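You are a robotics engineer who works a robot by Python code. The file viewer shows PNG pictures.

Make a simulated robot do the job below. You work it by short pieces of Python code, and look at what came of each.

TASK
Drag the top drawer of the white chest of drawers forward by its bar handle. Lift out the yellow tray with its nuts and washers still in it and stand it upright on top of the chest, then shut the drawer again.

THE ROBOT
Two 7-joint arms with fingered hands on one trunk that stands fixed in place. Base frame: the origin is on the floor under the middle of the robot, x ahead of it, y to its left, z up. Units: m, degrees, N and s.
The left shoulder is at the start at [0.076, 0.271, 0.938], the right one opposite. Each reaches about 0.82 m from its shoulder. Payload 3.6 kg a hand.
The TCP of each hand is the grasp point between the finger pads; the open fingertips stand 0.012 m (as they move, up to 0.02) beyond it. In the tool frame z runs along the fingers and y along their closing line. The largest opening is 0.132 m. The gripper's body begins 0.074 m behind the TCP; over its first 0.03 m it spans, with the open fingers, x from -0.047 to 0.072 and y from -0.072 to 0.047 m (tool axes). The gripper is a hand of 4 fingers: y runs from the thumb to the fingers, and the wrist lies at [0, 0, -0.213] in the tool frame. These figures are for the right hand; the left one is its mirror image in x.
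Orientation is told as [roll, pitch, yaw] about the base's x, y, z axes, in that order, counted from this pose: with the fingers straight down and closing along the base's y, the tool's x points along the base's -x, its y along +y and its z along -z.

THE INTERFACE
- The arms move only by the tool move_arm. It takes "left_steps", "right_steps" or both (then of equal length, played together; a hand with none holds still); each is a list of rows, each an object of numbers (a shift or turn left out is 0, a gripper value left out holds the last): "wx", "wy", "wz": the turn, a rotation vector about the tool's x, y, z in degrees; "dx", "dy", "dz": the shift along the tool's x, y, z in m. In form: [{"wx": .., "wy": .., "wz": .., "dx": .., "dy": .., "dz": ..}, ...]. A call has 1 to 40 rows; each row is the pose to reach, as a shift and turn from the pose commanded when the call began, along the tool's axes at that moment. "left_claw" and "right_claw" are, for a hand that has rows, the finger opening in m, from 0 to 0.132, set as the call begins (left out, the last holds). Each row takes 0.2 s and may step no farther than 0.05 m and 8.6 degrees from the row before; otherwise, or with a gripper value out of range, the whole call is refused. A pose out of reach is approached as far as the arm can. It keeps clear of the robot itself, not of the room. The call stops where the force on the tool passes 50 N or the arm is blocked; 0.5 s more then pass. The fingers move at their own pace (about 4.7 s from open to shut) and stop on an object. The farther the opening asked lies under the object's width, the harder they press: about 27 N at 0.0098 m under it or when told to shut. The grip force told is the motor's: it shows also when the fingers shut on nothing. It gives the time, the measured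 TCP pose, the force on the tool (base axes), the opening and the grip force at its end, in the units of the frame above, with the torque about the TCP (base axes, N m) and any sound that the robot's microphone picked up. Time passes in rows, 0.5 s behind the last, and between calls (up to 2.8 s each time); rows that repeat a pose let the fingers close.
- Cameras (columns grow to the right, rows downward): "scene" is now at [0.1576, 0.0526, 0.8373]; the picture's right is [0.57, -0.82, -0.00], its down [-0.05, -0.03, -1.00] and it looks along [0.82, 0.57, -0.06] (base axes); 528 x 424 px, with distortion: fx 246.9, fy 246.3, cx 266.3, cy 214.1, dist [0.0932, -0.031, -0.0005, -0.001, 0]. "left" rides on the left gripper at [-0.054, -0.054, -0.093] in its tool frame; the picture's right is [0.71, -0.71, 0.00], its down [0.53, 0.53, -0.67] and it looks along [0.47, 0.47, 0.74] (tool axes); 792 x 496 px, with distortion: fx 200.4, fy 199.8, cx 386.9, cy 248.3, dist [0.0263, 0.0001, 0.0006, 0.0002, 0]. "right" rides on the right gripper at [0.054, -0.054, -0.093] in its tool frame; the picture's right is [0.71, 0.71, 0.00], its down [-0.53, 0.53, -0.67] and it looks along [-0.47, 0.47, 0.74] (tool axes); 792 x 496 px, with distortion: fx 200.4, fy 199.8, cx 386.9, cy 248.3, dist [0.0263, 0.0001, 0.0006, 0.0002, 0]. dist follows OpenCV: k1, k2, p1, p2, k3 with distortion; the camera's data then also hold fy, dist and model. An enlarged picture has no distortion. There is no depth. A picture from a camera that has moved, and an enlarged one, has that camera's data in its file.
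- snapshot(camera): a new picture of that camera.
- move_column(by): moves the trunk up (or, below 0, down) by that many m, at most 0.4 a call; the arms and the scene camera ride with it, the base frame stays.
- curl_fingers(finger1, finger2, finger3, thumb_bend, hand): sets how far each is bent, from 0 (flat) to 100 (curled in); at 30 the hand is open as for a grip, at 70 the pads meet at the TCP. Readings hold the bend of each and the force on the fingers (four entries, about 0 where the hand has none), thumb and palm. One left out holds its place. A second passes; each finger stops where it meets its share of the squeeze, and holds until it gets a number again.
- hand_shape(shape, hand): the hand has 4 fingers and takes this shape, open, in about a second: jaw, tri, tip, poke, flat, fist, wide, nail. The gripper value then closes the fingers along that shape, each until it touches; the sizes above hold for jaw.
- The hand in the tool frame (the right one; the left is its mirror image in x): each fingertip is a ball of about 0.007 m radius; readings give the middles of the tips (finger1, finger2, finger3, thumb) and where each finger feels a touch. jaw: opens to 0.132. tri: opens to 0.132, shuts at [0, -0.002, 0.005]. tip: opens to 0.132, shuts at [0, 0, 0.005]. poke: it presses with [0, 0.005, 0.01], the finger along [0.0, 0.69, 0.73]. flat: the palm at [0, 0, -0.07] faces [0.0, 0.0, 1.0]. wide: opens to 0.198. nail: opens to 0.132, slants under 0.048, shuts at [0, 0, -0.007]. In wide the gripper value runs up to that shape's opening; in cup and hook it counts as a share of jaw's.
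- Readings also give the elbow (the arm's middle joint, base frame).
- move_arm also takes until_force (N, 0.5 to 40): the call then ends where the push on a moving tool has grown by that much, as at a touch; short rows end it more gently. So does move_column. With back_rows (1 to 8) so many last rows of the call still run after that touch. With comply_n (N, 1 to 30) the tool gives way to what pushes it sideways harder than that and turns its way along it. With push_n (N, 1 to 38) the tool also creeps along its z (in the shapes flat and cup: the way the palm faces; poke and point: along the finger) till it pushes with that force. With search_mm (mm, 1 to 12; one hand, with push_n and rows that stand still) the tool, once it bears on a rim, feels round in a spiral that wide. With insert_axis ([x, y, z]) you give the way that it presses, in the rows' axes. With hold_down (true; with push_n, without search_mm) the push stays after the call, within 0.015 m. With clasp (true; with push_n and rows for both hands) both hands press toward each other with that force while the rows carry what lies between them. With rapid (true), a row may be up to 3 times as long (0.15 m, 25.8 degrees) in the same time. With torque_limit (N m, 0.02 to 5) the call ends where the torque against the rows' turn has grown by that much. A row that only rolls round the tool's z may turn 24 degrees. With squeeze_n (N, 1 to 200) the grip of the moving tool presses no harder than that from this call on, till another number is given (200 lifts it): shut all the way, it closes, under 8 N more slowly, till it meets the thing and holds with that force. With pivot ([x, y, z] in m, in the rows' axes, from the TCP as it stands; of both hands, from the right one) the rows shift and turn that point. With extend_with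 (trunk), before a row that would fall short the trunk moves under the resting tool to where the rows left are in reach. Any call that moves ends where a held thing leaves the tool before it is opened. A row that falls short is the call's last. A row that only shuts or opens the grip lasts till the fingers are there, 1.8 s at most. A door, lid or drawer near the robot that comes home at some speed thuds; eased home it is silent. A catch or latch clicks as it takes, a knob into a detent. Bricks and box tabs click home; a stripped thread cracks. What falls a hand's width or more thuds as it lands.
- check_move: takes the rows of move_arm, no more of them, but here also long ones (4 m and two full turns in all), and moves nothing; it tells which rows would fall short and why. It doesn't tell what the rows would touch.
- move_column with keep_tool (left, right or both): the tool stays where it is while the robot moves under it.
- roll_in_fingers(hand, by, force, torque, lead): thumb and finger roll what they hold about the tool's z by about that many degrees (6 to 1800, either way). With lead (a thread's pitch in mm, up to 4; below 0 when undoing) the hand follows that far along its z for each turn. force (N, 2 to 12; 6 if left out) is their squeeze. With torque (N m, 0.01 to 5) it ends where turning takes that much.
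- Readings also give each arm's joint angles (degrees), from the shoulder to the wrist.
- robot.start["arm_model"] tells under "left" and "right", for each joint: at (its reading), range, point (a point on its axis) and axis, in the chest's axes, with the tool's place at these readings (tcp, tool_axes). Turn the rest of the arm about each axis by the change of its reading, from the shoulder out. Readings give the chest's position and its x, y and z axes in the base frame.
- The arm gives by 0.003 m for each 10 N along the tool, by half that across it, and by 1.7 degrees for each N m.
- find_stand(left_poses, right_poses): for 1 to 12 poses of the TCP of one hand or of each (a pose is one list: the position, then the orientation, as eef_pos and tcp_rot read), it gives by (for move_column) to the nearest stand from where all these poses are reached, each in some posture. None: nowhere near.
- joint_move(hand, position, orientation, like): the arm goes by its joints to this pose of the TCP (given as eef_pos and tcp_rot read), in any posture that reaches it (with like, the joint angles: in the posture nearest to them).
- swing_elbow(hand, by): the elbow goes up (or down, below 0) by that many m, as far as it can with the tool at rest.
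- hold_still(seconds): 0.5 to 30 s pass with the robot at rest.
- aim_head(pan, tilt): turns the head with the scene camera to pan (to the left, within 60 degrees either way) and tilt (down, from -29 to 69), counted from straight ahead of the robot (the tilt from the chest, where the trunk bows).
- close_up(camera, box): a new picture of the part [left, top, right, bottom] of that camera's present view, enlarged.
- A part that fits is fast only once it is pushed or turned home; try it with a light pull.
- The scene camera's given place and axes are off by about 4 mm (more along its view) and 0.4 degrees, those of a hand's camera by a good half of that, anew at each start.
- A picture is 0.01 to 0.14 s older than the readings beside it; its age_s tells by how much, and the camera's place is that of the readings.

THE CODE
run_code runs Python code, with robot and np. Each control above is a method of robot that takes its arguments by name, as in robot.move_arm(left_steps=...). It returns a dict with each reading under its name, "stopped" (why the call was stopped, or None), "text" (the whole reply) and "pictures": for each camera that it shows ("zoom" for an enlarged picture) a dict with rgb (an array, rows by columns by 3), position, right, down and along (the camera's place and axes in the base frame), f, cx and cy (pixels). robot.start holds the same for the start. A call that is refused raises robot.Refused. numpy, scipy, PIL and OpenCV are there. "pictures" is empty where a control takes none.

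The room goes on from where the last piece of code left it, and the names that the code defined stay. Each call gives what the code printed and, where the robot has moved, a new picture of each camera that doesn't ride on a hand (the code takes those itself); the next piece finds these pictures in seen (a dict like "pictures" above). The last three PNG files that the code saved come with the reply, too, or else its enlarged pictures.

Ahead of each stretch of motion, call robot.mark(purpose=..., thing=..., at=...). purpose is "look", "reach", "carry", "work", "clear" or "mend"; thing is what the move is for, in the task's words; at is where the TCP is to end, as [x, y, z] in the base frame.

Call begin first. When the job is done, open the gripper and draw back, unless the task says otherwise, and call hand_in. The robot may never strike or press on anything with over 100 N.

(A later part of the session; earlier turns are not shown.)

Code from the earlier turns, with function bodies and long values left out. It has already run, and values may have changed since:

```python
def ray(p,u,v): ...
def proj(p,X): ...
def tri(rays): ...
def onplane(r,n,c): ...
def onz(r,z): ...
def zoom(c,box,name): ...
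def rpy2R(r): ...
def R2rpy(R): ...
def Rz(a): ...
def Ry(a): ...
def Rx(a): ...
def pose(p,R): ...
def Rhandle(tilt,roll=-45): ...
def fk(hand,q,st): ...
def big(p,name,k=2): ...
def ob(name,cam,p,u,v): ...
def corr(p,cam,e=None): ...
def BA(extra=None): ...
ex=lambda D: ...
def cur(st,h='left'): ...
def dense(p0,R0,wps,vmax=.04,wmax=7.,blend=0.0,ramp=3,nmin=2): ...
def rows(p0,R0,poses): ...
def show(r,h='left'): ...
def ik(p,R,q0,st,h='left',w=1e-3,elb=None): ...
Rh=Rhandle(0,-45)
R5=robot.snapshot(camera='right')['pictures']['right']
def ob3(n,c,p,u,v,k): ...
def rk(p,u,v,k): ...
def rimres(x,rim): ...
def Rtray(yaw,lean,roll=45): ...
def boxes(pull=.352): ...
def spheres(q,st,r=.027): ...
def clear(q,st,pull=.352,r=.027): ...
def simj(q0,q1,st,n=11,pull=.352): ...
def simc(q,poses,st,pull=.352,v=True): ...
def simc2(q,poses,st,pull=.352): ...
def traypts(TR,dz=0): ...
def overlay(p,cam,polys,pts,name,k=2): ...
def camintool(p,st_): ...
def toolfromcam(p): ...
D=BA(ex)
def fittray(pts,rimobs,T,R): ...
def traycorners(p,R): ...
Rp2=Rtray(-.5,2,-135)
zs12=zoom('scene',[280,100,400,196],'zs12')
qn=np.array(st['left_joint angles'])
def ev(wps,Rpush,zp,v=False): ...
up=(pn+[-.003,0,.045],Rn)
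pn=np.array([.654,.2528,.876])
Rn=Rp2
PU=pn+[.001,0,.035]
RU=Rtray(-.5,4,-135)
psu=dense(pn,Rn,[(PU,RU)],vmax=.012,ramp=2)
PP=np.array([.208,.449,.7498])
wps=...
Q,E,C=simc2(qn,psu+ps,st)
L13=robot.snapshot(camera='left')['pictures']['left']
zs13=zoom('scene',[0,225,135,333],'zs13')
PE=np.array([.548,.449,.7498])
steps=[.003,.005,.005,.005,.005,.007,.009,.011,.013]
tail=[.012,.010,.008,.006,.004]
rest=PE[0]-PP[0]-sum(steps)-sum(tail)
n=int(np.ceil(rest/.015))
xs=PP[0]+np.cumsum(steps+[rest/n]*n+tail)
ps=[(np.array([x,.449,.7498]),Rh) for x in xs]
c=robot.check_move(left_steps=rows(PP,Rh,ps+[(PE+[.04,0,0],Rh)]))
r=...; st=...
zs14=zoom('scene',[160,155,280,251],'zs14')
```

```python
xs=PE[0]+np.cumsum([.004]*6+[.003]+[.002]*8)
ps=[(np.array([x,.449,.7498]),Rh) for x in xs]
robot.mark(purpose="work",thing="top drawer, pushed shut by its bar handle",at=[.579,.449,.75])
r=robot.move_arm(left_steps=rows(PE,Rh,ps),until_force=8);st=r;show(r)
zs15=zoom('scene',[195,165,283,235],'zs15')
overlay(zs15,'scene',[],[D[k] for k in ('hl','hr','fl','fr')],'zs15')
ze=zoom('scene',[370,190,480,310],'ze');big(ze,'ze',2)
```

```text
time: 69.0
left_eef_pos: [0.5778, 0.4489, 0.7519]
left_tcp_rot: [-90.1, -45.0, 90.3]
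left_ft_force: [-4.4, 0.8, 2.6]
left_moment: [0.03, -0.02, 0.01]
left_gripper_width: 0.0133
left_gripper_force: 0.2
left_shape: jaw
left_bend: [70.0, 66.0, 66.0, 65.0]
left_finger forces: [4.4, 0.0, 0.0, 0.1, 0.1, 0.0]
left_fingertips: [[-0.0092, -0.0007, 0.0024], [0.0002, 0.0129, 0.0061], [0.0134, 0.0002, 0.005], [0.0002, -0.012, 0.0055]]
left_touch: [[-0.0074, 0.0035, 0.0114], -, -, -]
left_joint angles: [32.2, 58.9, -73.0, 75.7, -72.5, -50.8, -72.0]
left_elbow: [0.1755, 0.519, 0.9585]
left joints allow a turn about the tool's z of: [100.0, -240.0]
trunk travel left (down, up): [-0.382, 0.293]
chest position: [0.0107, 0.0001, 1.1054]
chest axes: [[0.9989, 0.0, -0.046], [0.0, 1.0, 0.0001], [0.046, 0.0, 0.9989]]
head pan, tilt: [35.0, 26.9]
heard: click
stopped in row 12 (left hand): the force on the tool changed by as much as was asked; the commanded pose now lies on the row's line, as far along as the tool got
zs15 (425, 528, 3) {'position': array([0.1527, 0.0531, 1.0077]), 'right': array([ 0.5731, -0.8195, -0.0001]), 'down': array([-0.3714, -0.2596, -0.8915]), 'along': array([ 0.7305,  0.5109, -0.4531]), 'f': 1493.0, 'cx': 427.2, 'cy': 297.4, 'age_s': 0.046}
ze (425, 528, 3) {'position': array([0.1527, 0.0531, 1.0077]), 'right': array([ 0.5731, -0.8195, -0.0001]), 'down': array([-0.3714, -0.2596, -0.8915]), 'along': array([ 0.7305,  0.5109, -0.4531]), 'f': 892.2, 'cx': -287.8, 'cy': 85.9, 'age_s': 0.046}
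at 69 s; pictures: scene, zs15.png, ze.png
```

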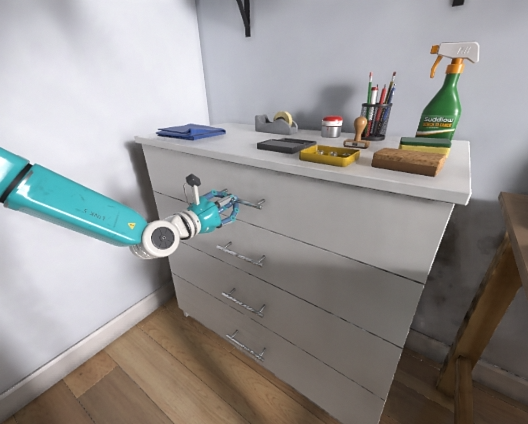

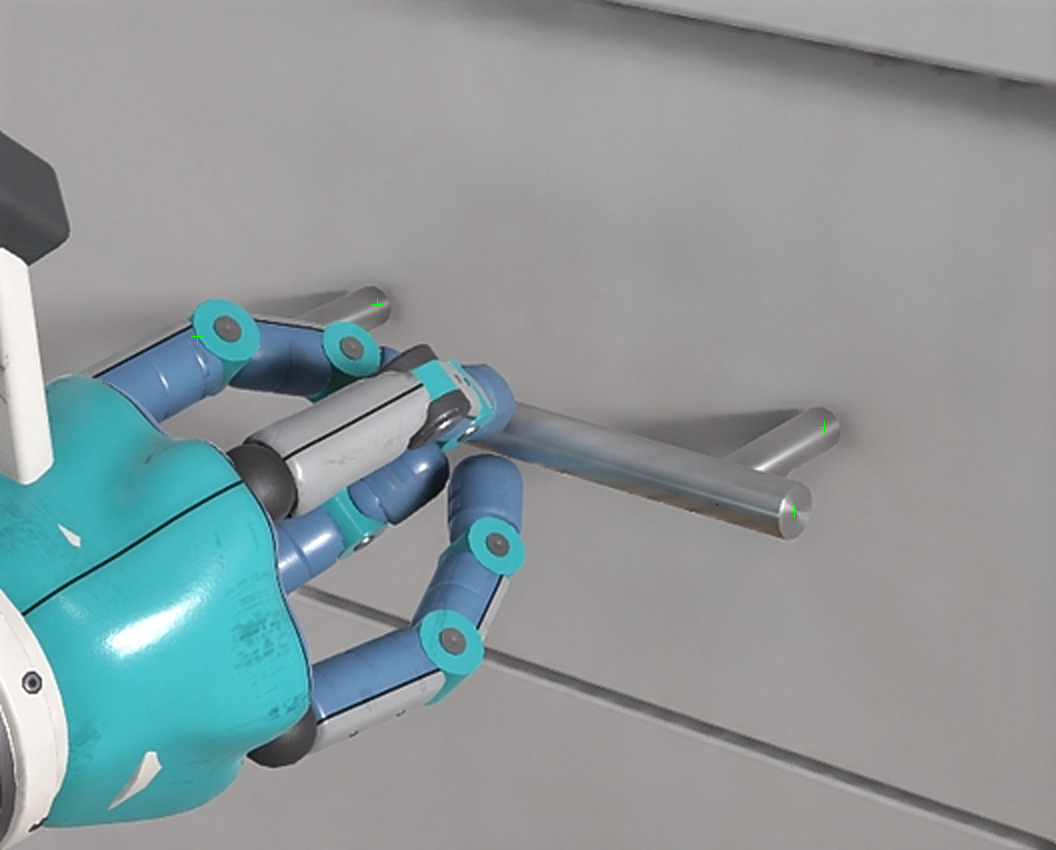

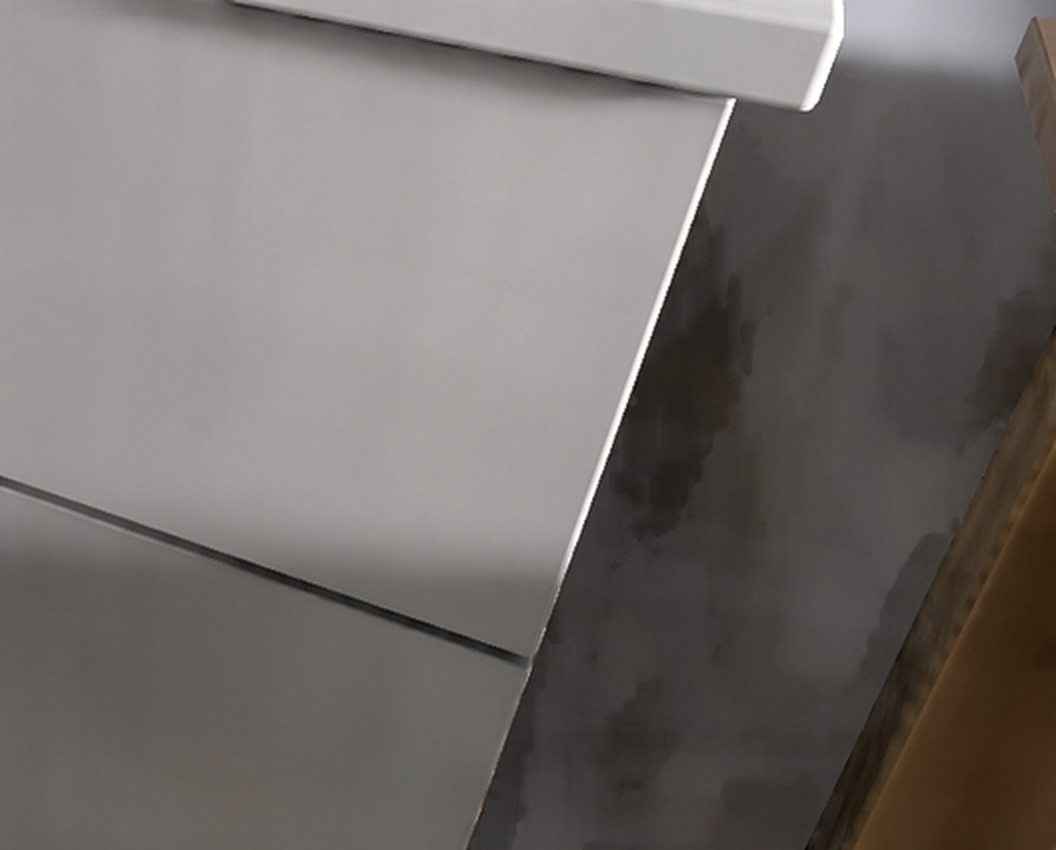

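```python
pn=np.array([.578,.449,.751]);PZ=np.array([.42,.449,.76])
robot.mark(purpose="clear",thing="bar handle of the top drawer",at=[float(x) for x in PZ])
ps=dense(pn,Rh,[(PZ,Rh)],vmax=.016,ramp=2)
r=robot.move_arm(left_steps=rows(pn,Rh,ps),left_claw=.132);st=r;show(r)
zs16=zoom('scene',[195,165,283,235],'zs16')
overlay(zs16,'scene',[],[D[k] for k in ('hl','hr','fl','fr')],'zs16')
zt=zoom('scene',[280,110,380,190],'zt');big(zt,'zt',2)
c=proj(corr(R5,'right'),[.695,.253,.87])[0]
zf=zoom('right',[int(c[0]-66),int(c[1]-42),int(c[0]+66),int(c[1]+42)],'zf')
```

```text
time: 71.6
left_eef_pos: [0.4228, 0.4493, 0.7595]
left_tcp_rot: [-89.9, -44.8, 90.3]
left_ft_force: [-0.5, -1.7, 0.4]
left_moment: [0.0, -0.02, 0.0]
left_gripper_width: 0.1314
left_gripper_force: 0.0
left_shape: jaw
left_bend: [30.0, 30.0, 30.0, 30.0]
left_finger forces: [0.1, 0.1, 0.1, 0.1, 0.0, 0.1]
left_fingertips: [[-0.0731, -0.0004, 0.0056], [-0.0001, 0.0732, 0.0051], [0.0738, 0.0004, 0.0055], [-0.0003, -0.0733, 0.0052]]
left_joint angles: [15.7, 73.1, -75.0, 102.6, -75.5, -67.4, -78.6]
left_elbow: [0.0891, 0.5727, 0.997]
left joints allow a turn about the tool's z of: [90.0, -250.0]
trunk travel left (down, up): [-0.382, 0.293]
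chest position: [0.0111, 0.0003, 1.1052]
chest axes: [[0.9989, 0.0, -0.0465], [0.0, 1.0, -0.0001], [0.0465, 0.0001, 0.9989]]
head pan, tilt: [35.0, 26.9]
zs16 (425, 528, 3) {'position': array([0.1531, 0.0532, 1.0074]), 'right': array([ 0.5731, -0.8195, -0.0003]), 'down': array([-0.3718, -0.2597, -0.8913]), 'along': array([ 0.7303,  0.5109, -0.4535]), 'f': 1493.0, 'cx': 427.2, 'cy': 297.4, 'age_s': 0.025}
zt (425, 528, 3) {'position': array([0.1531, 0.0532, 1.0074]), 'right': array([ 0.5731, -0.8195, -0.0003]), 'down': array([-0.3718, -0.2597, -0.8913]), 'along': array([ 0.7303,  0.5109, -0.4535]), 'f': 1327.0, 'cx': -72.9, 'cy': 552.2, 'age_s': 0.025}
zf (498, 792, 3) {'position': array([ 0.3655, -0.0287,  1.374 ]), 'right': array([-0.7076,  0.7066,  0.0019]), 'down': array([0.5244, 0.5234, 0.6716]), 'along': array([ 0.4735,  0.4761, -0.741 ]), 'f': 1186.6, 'cx': 460.0, 'cy': 286.2, 'age_s': 0.024}
at 72 s; pictures: scene, zs16.png, zt.png, zf.png
```

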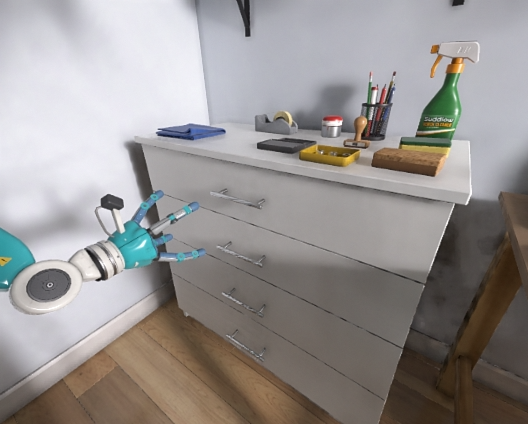

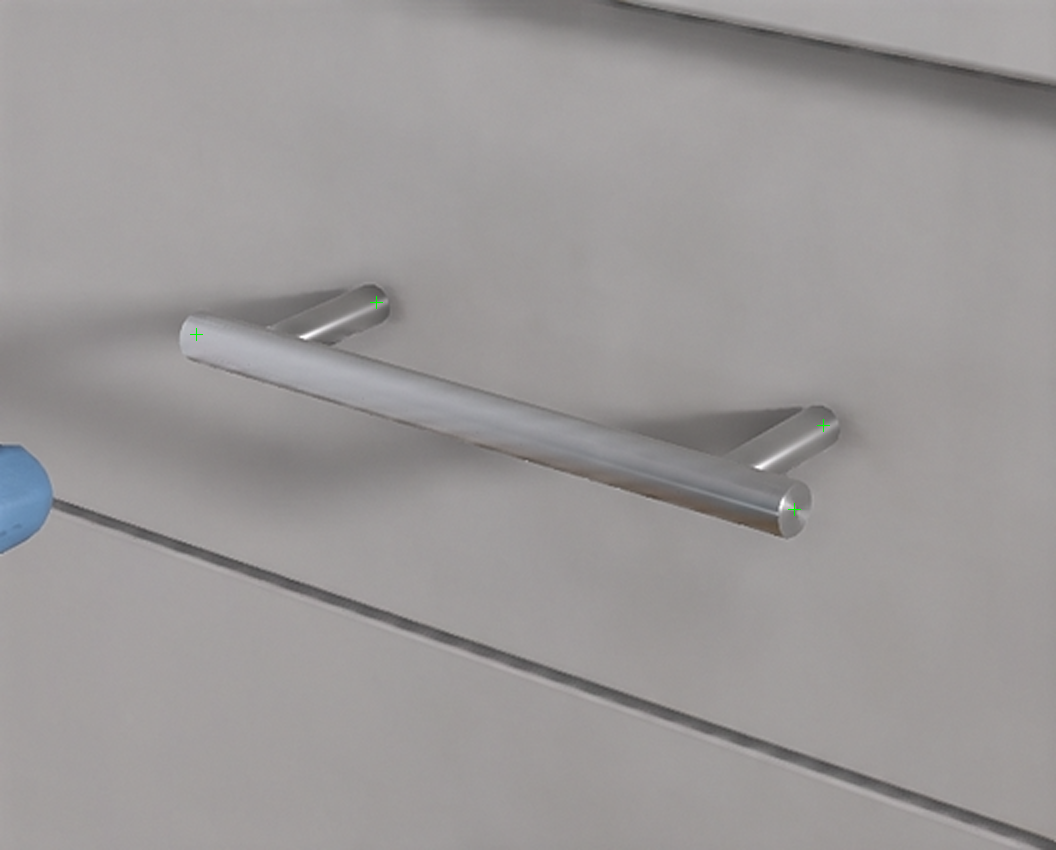

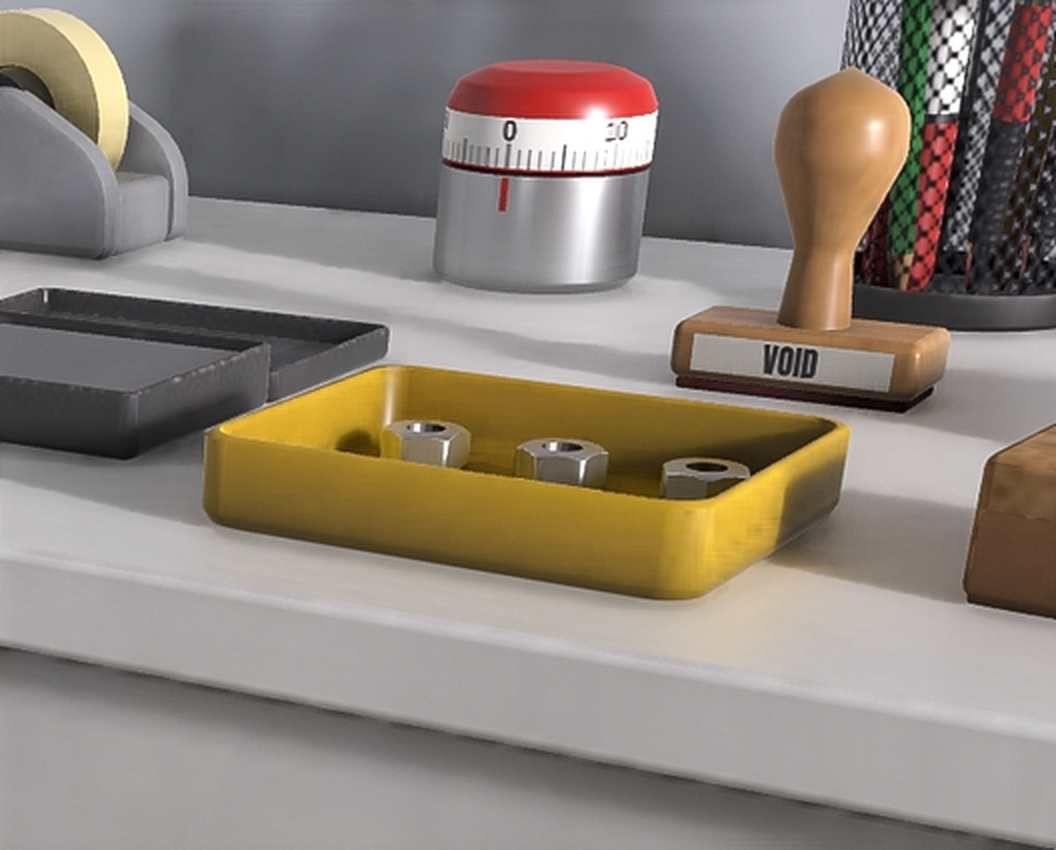

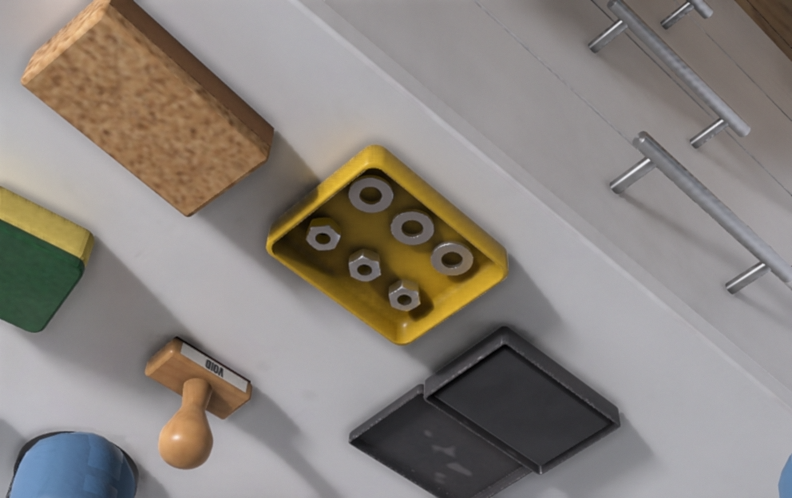

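Request:
hand_in()

```text
Handed in.
```

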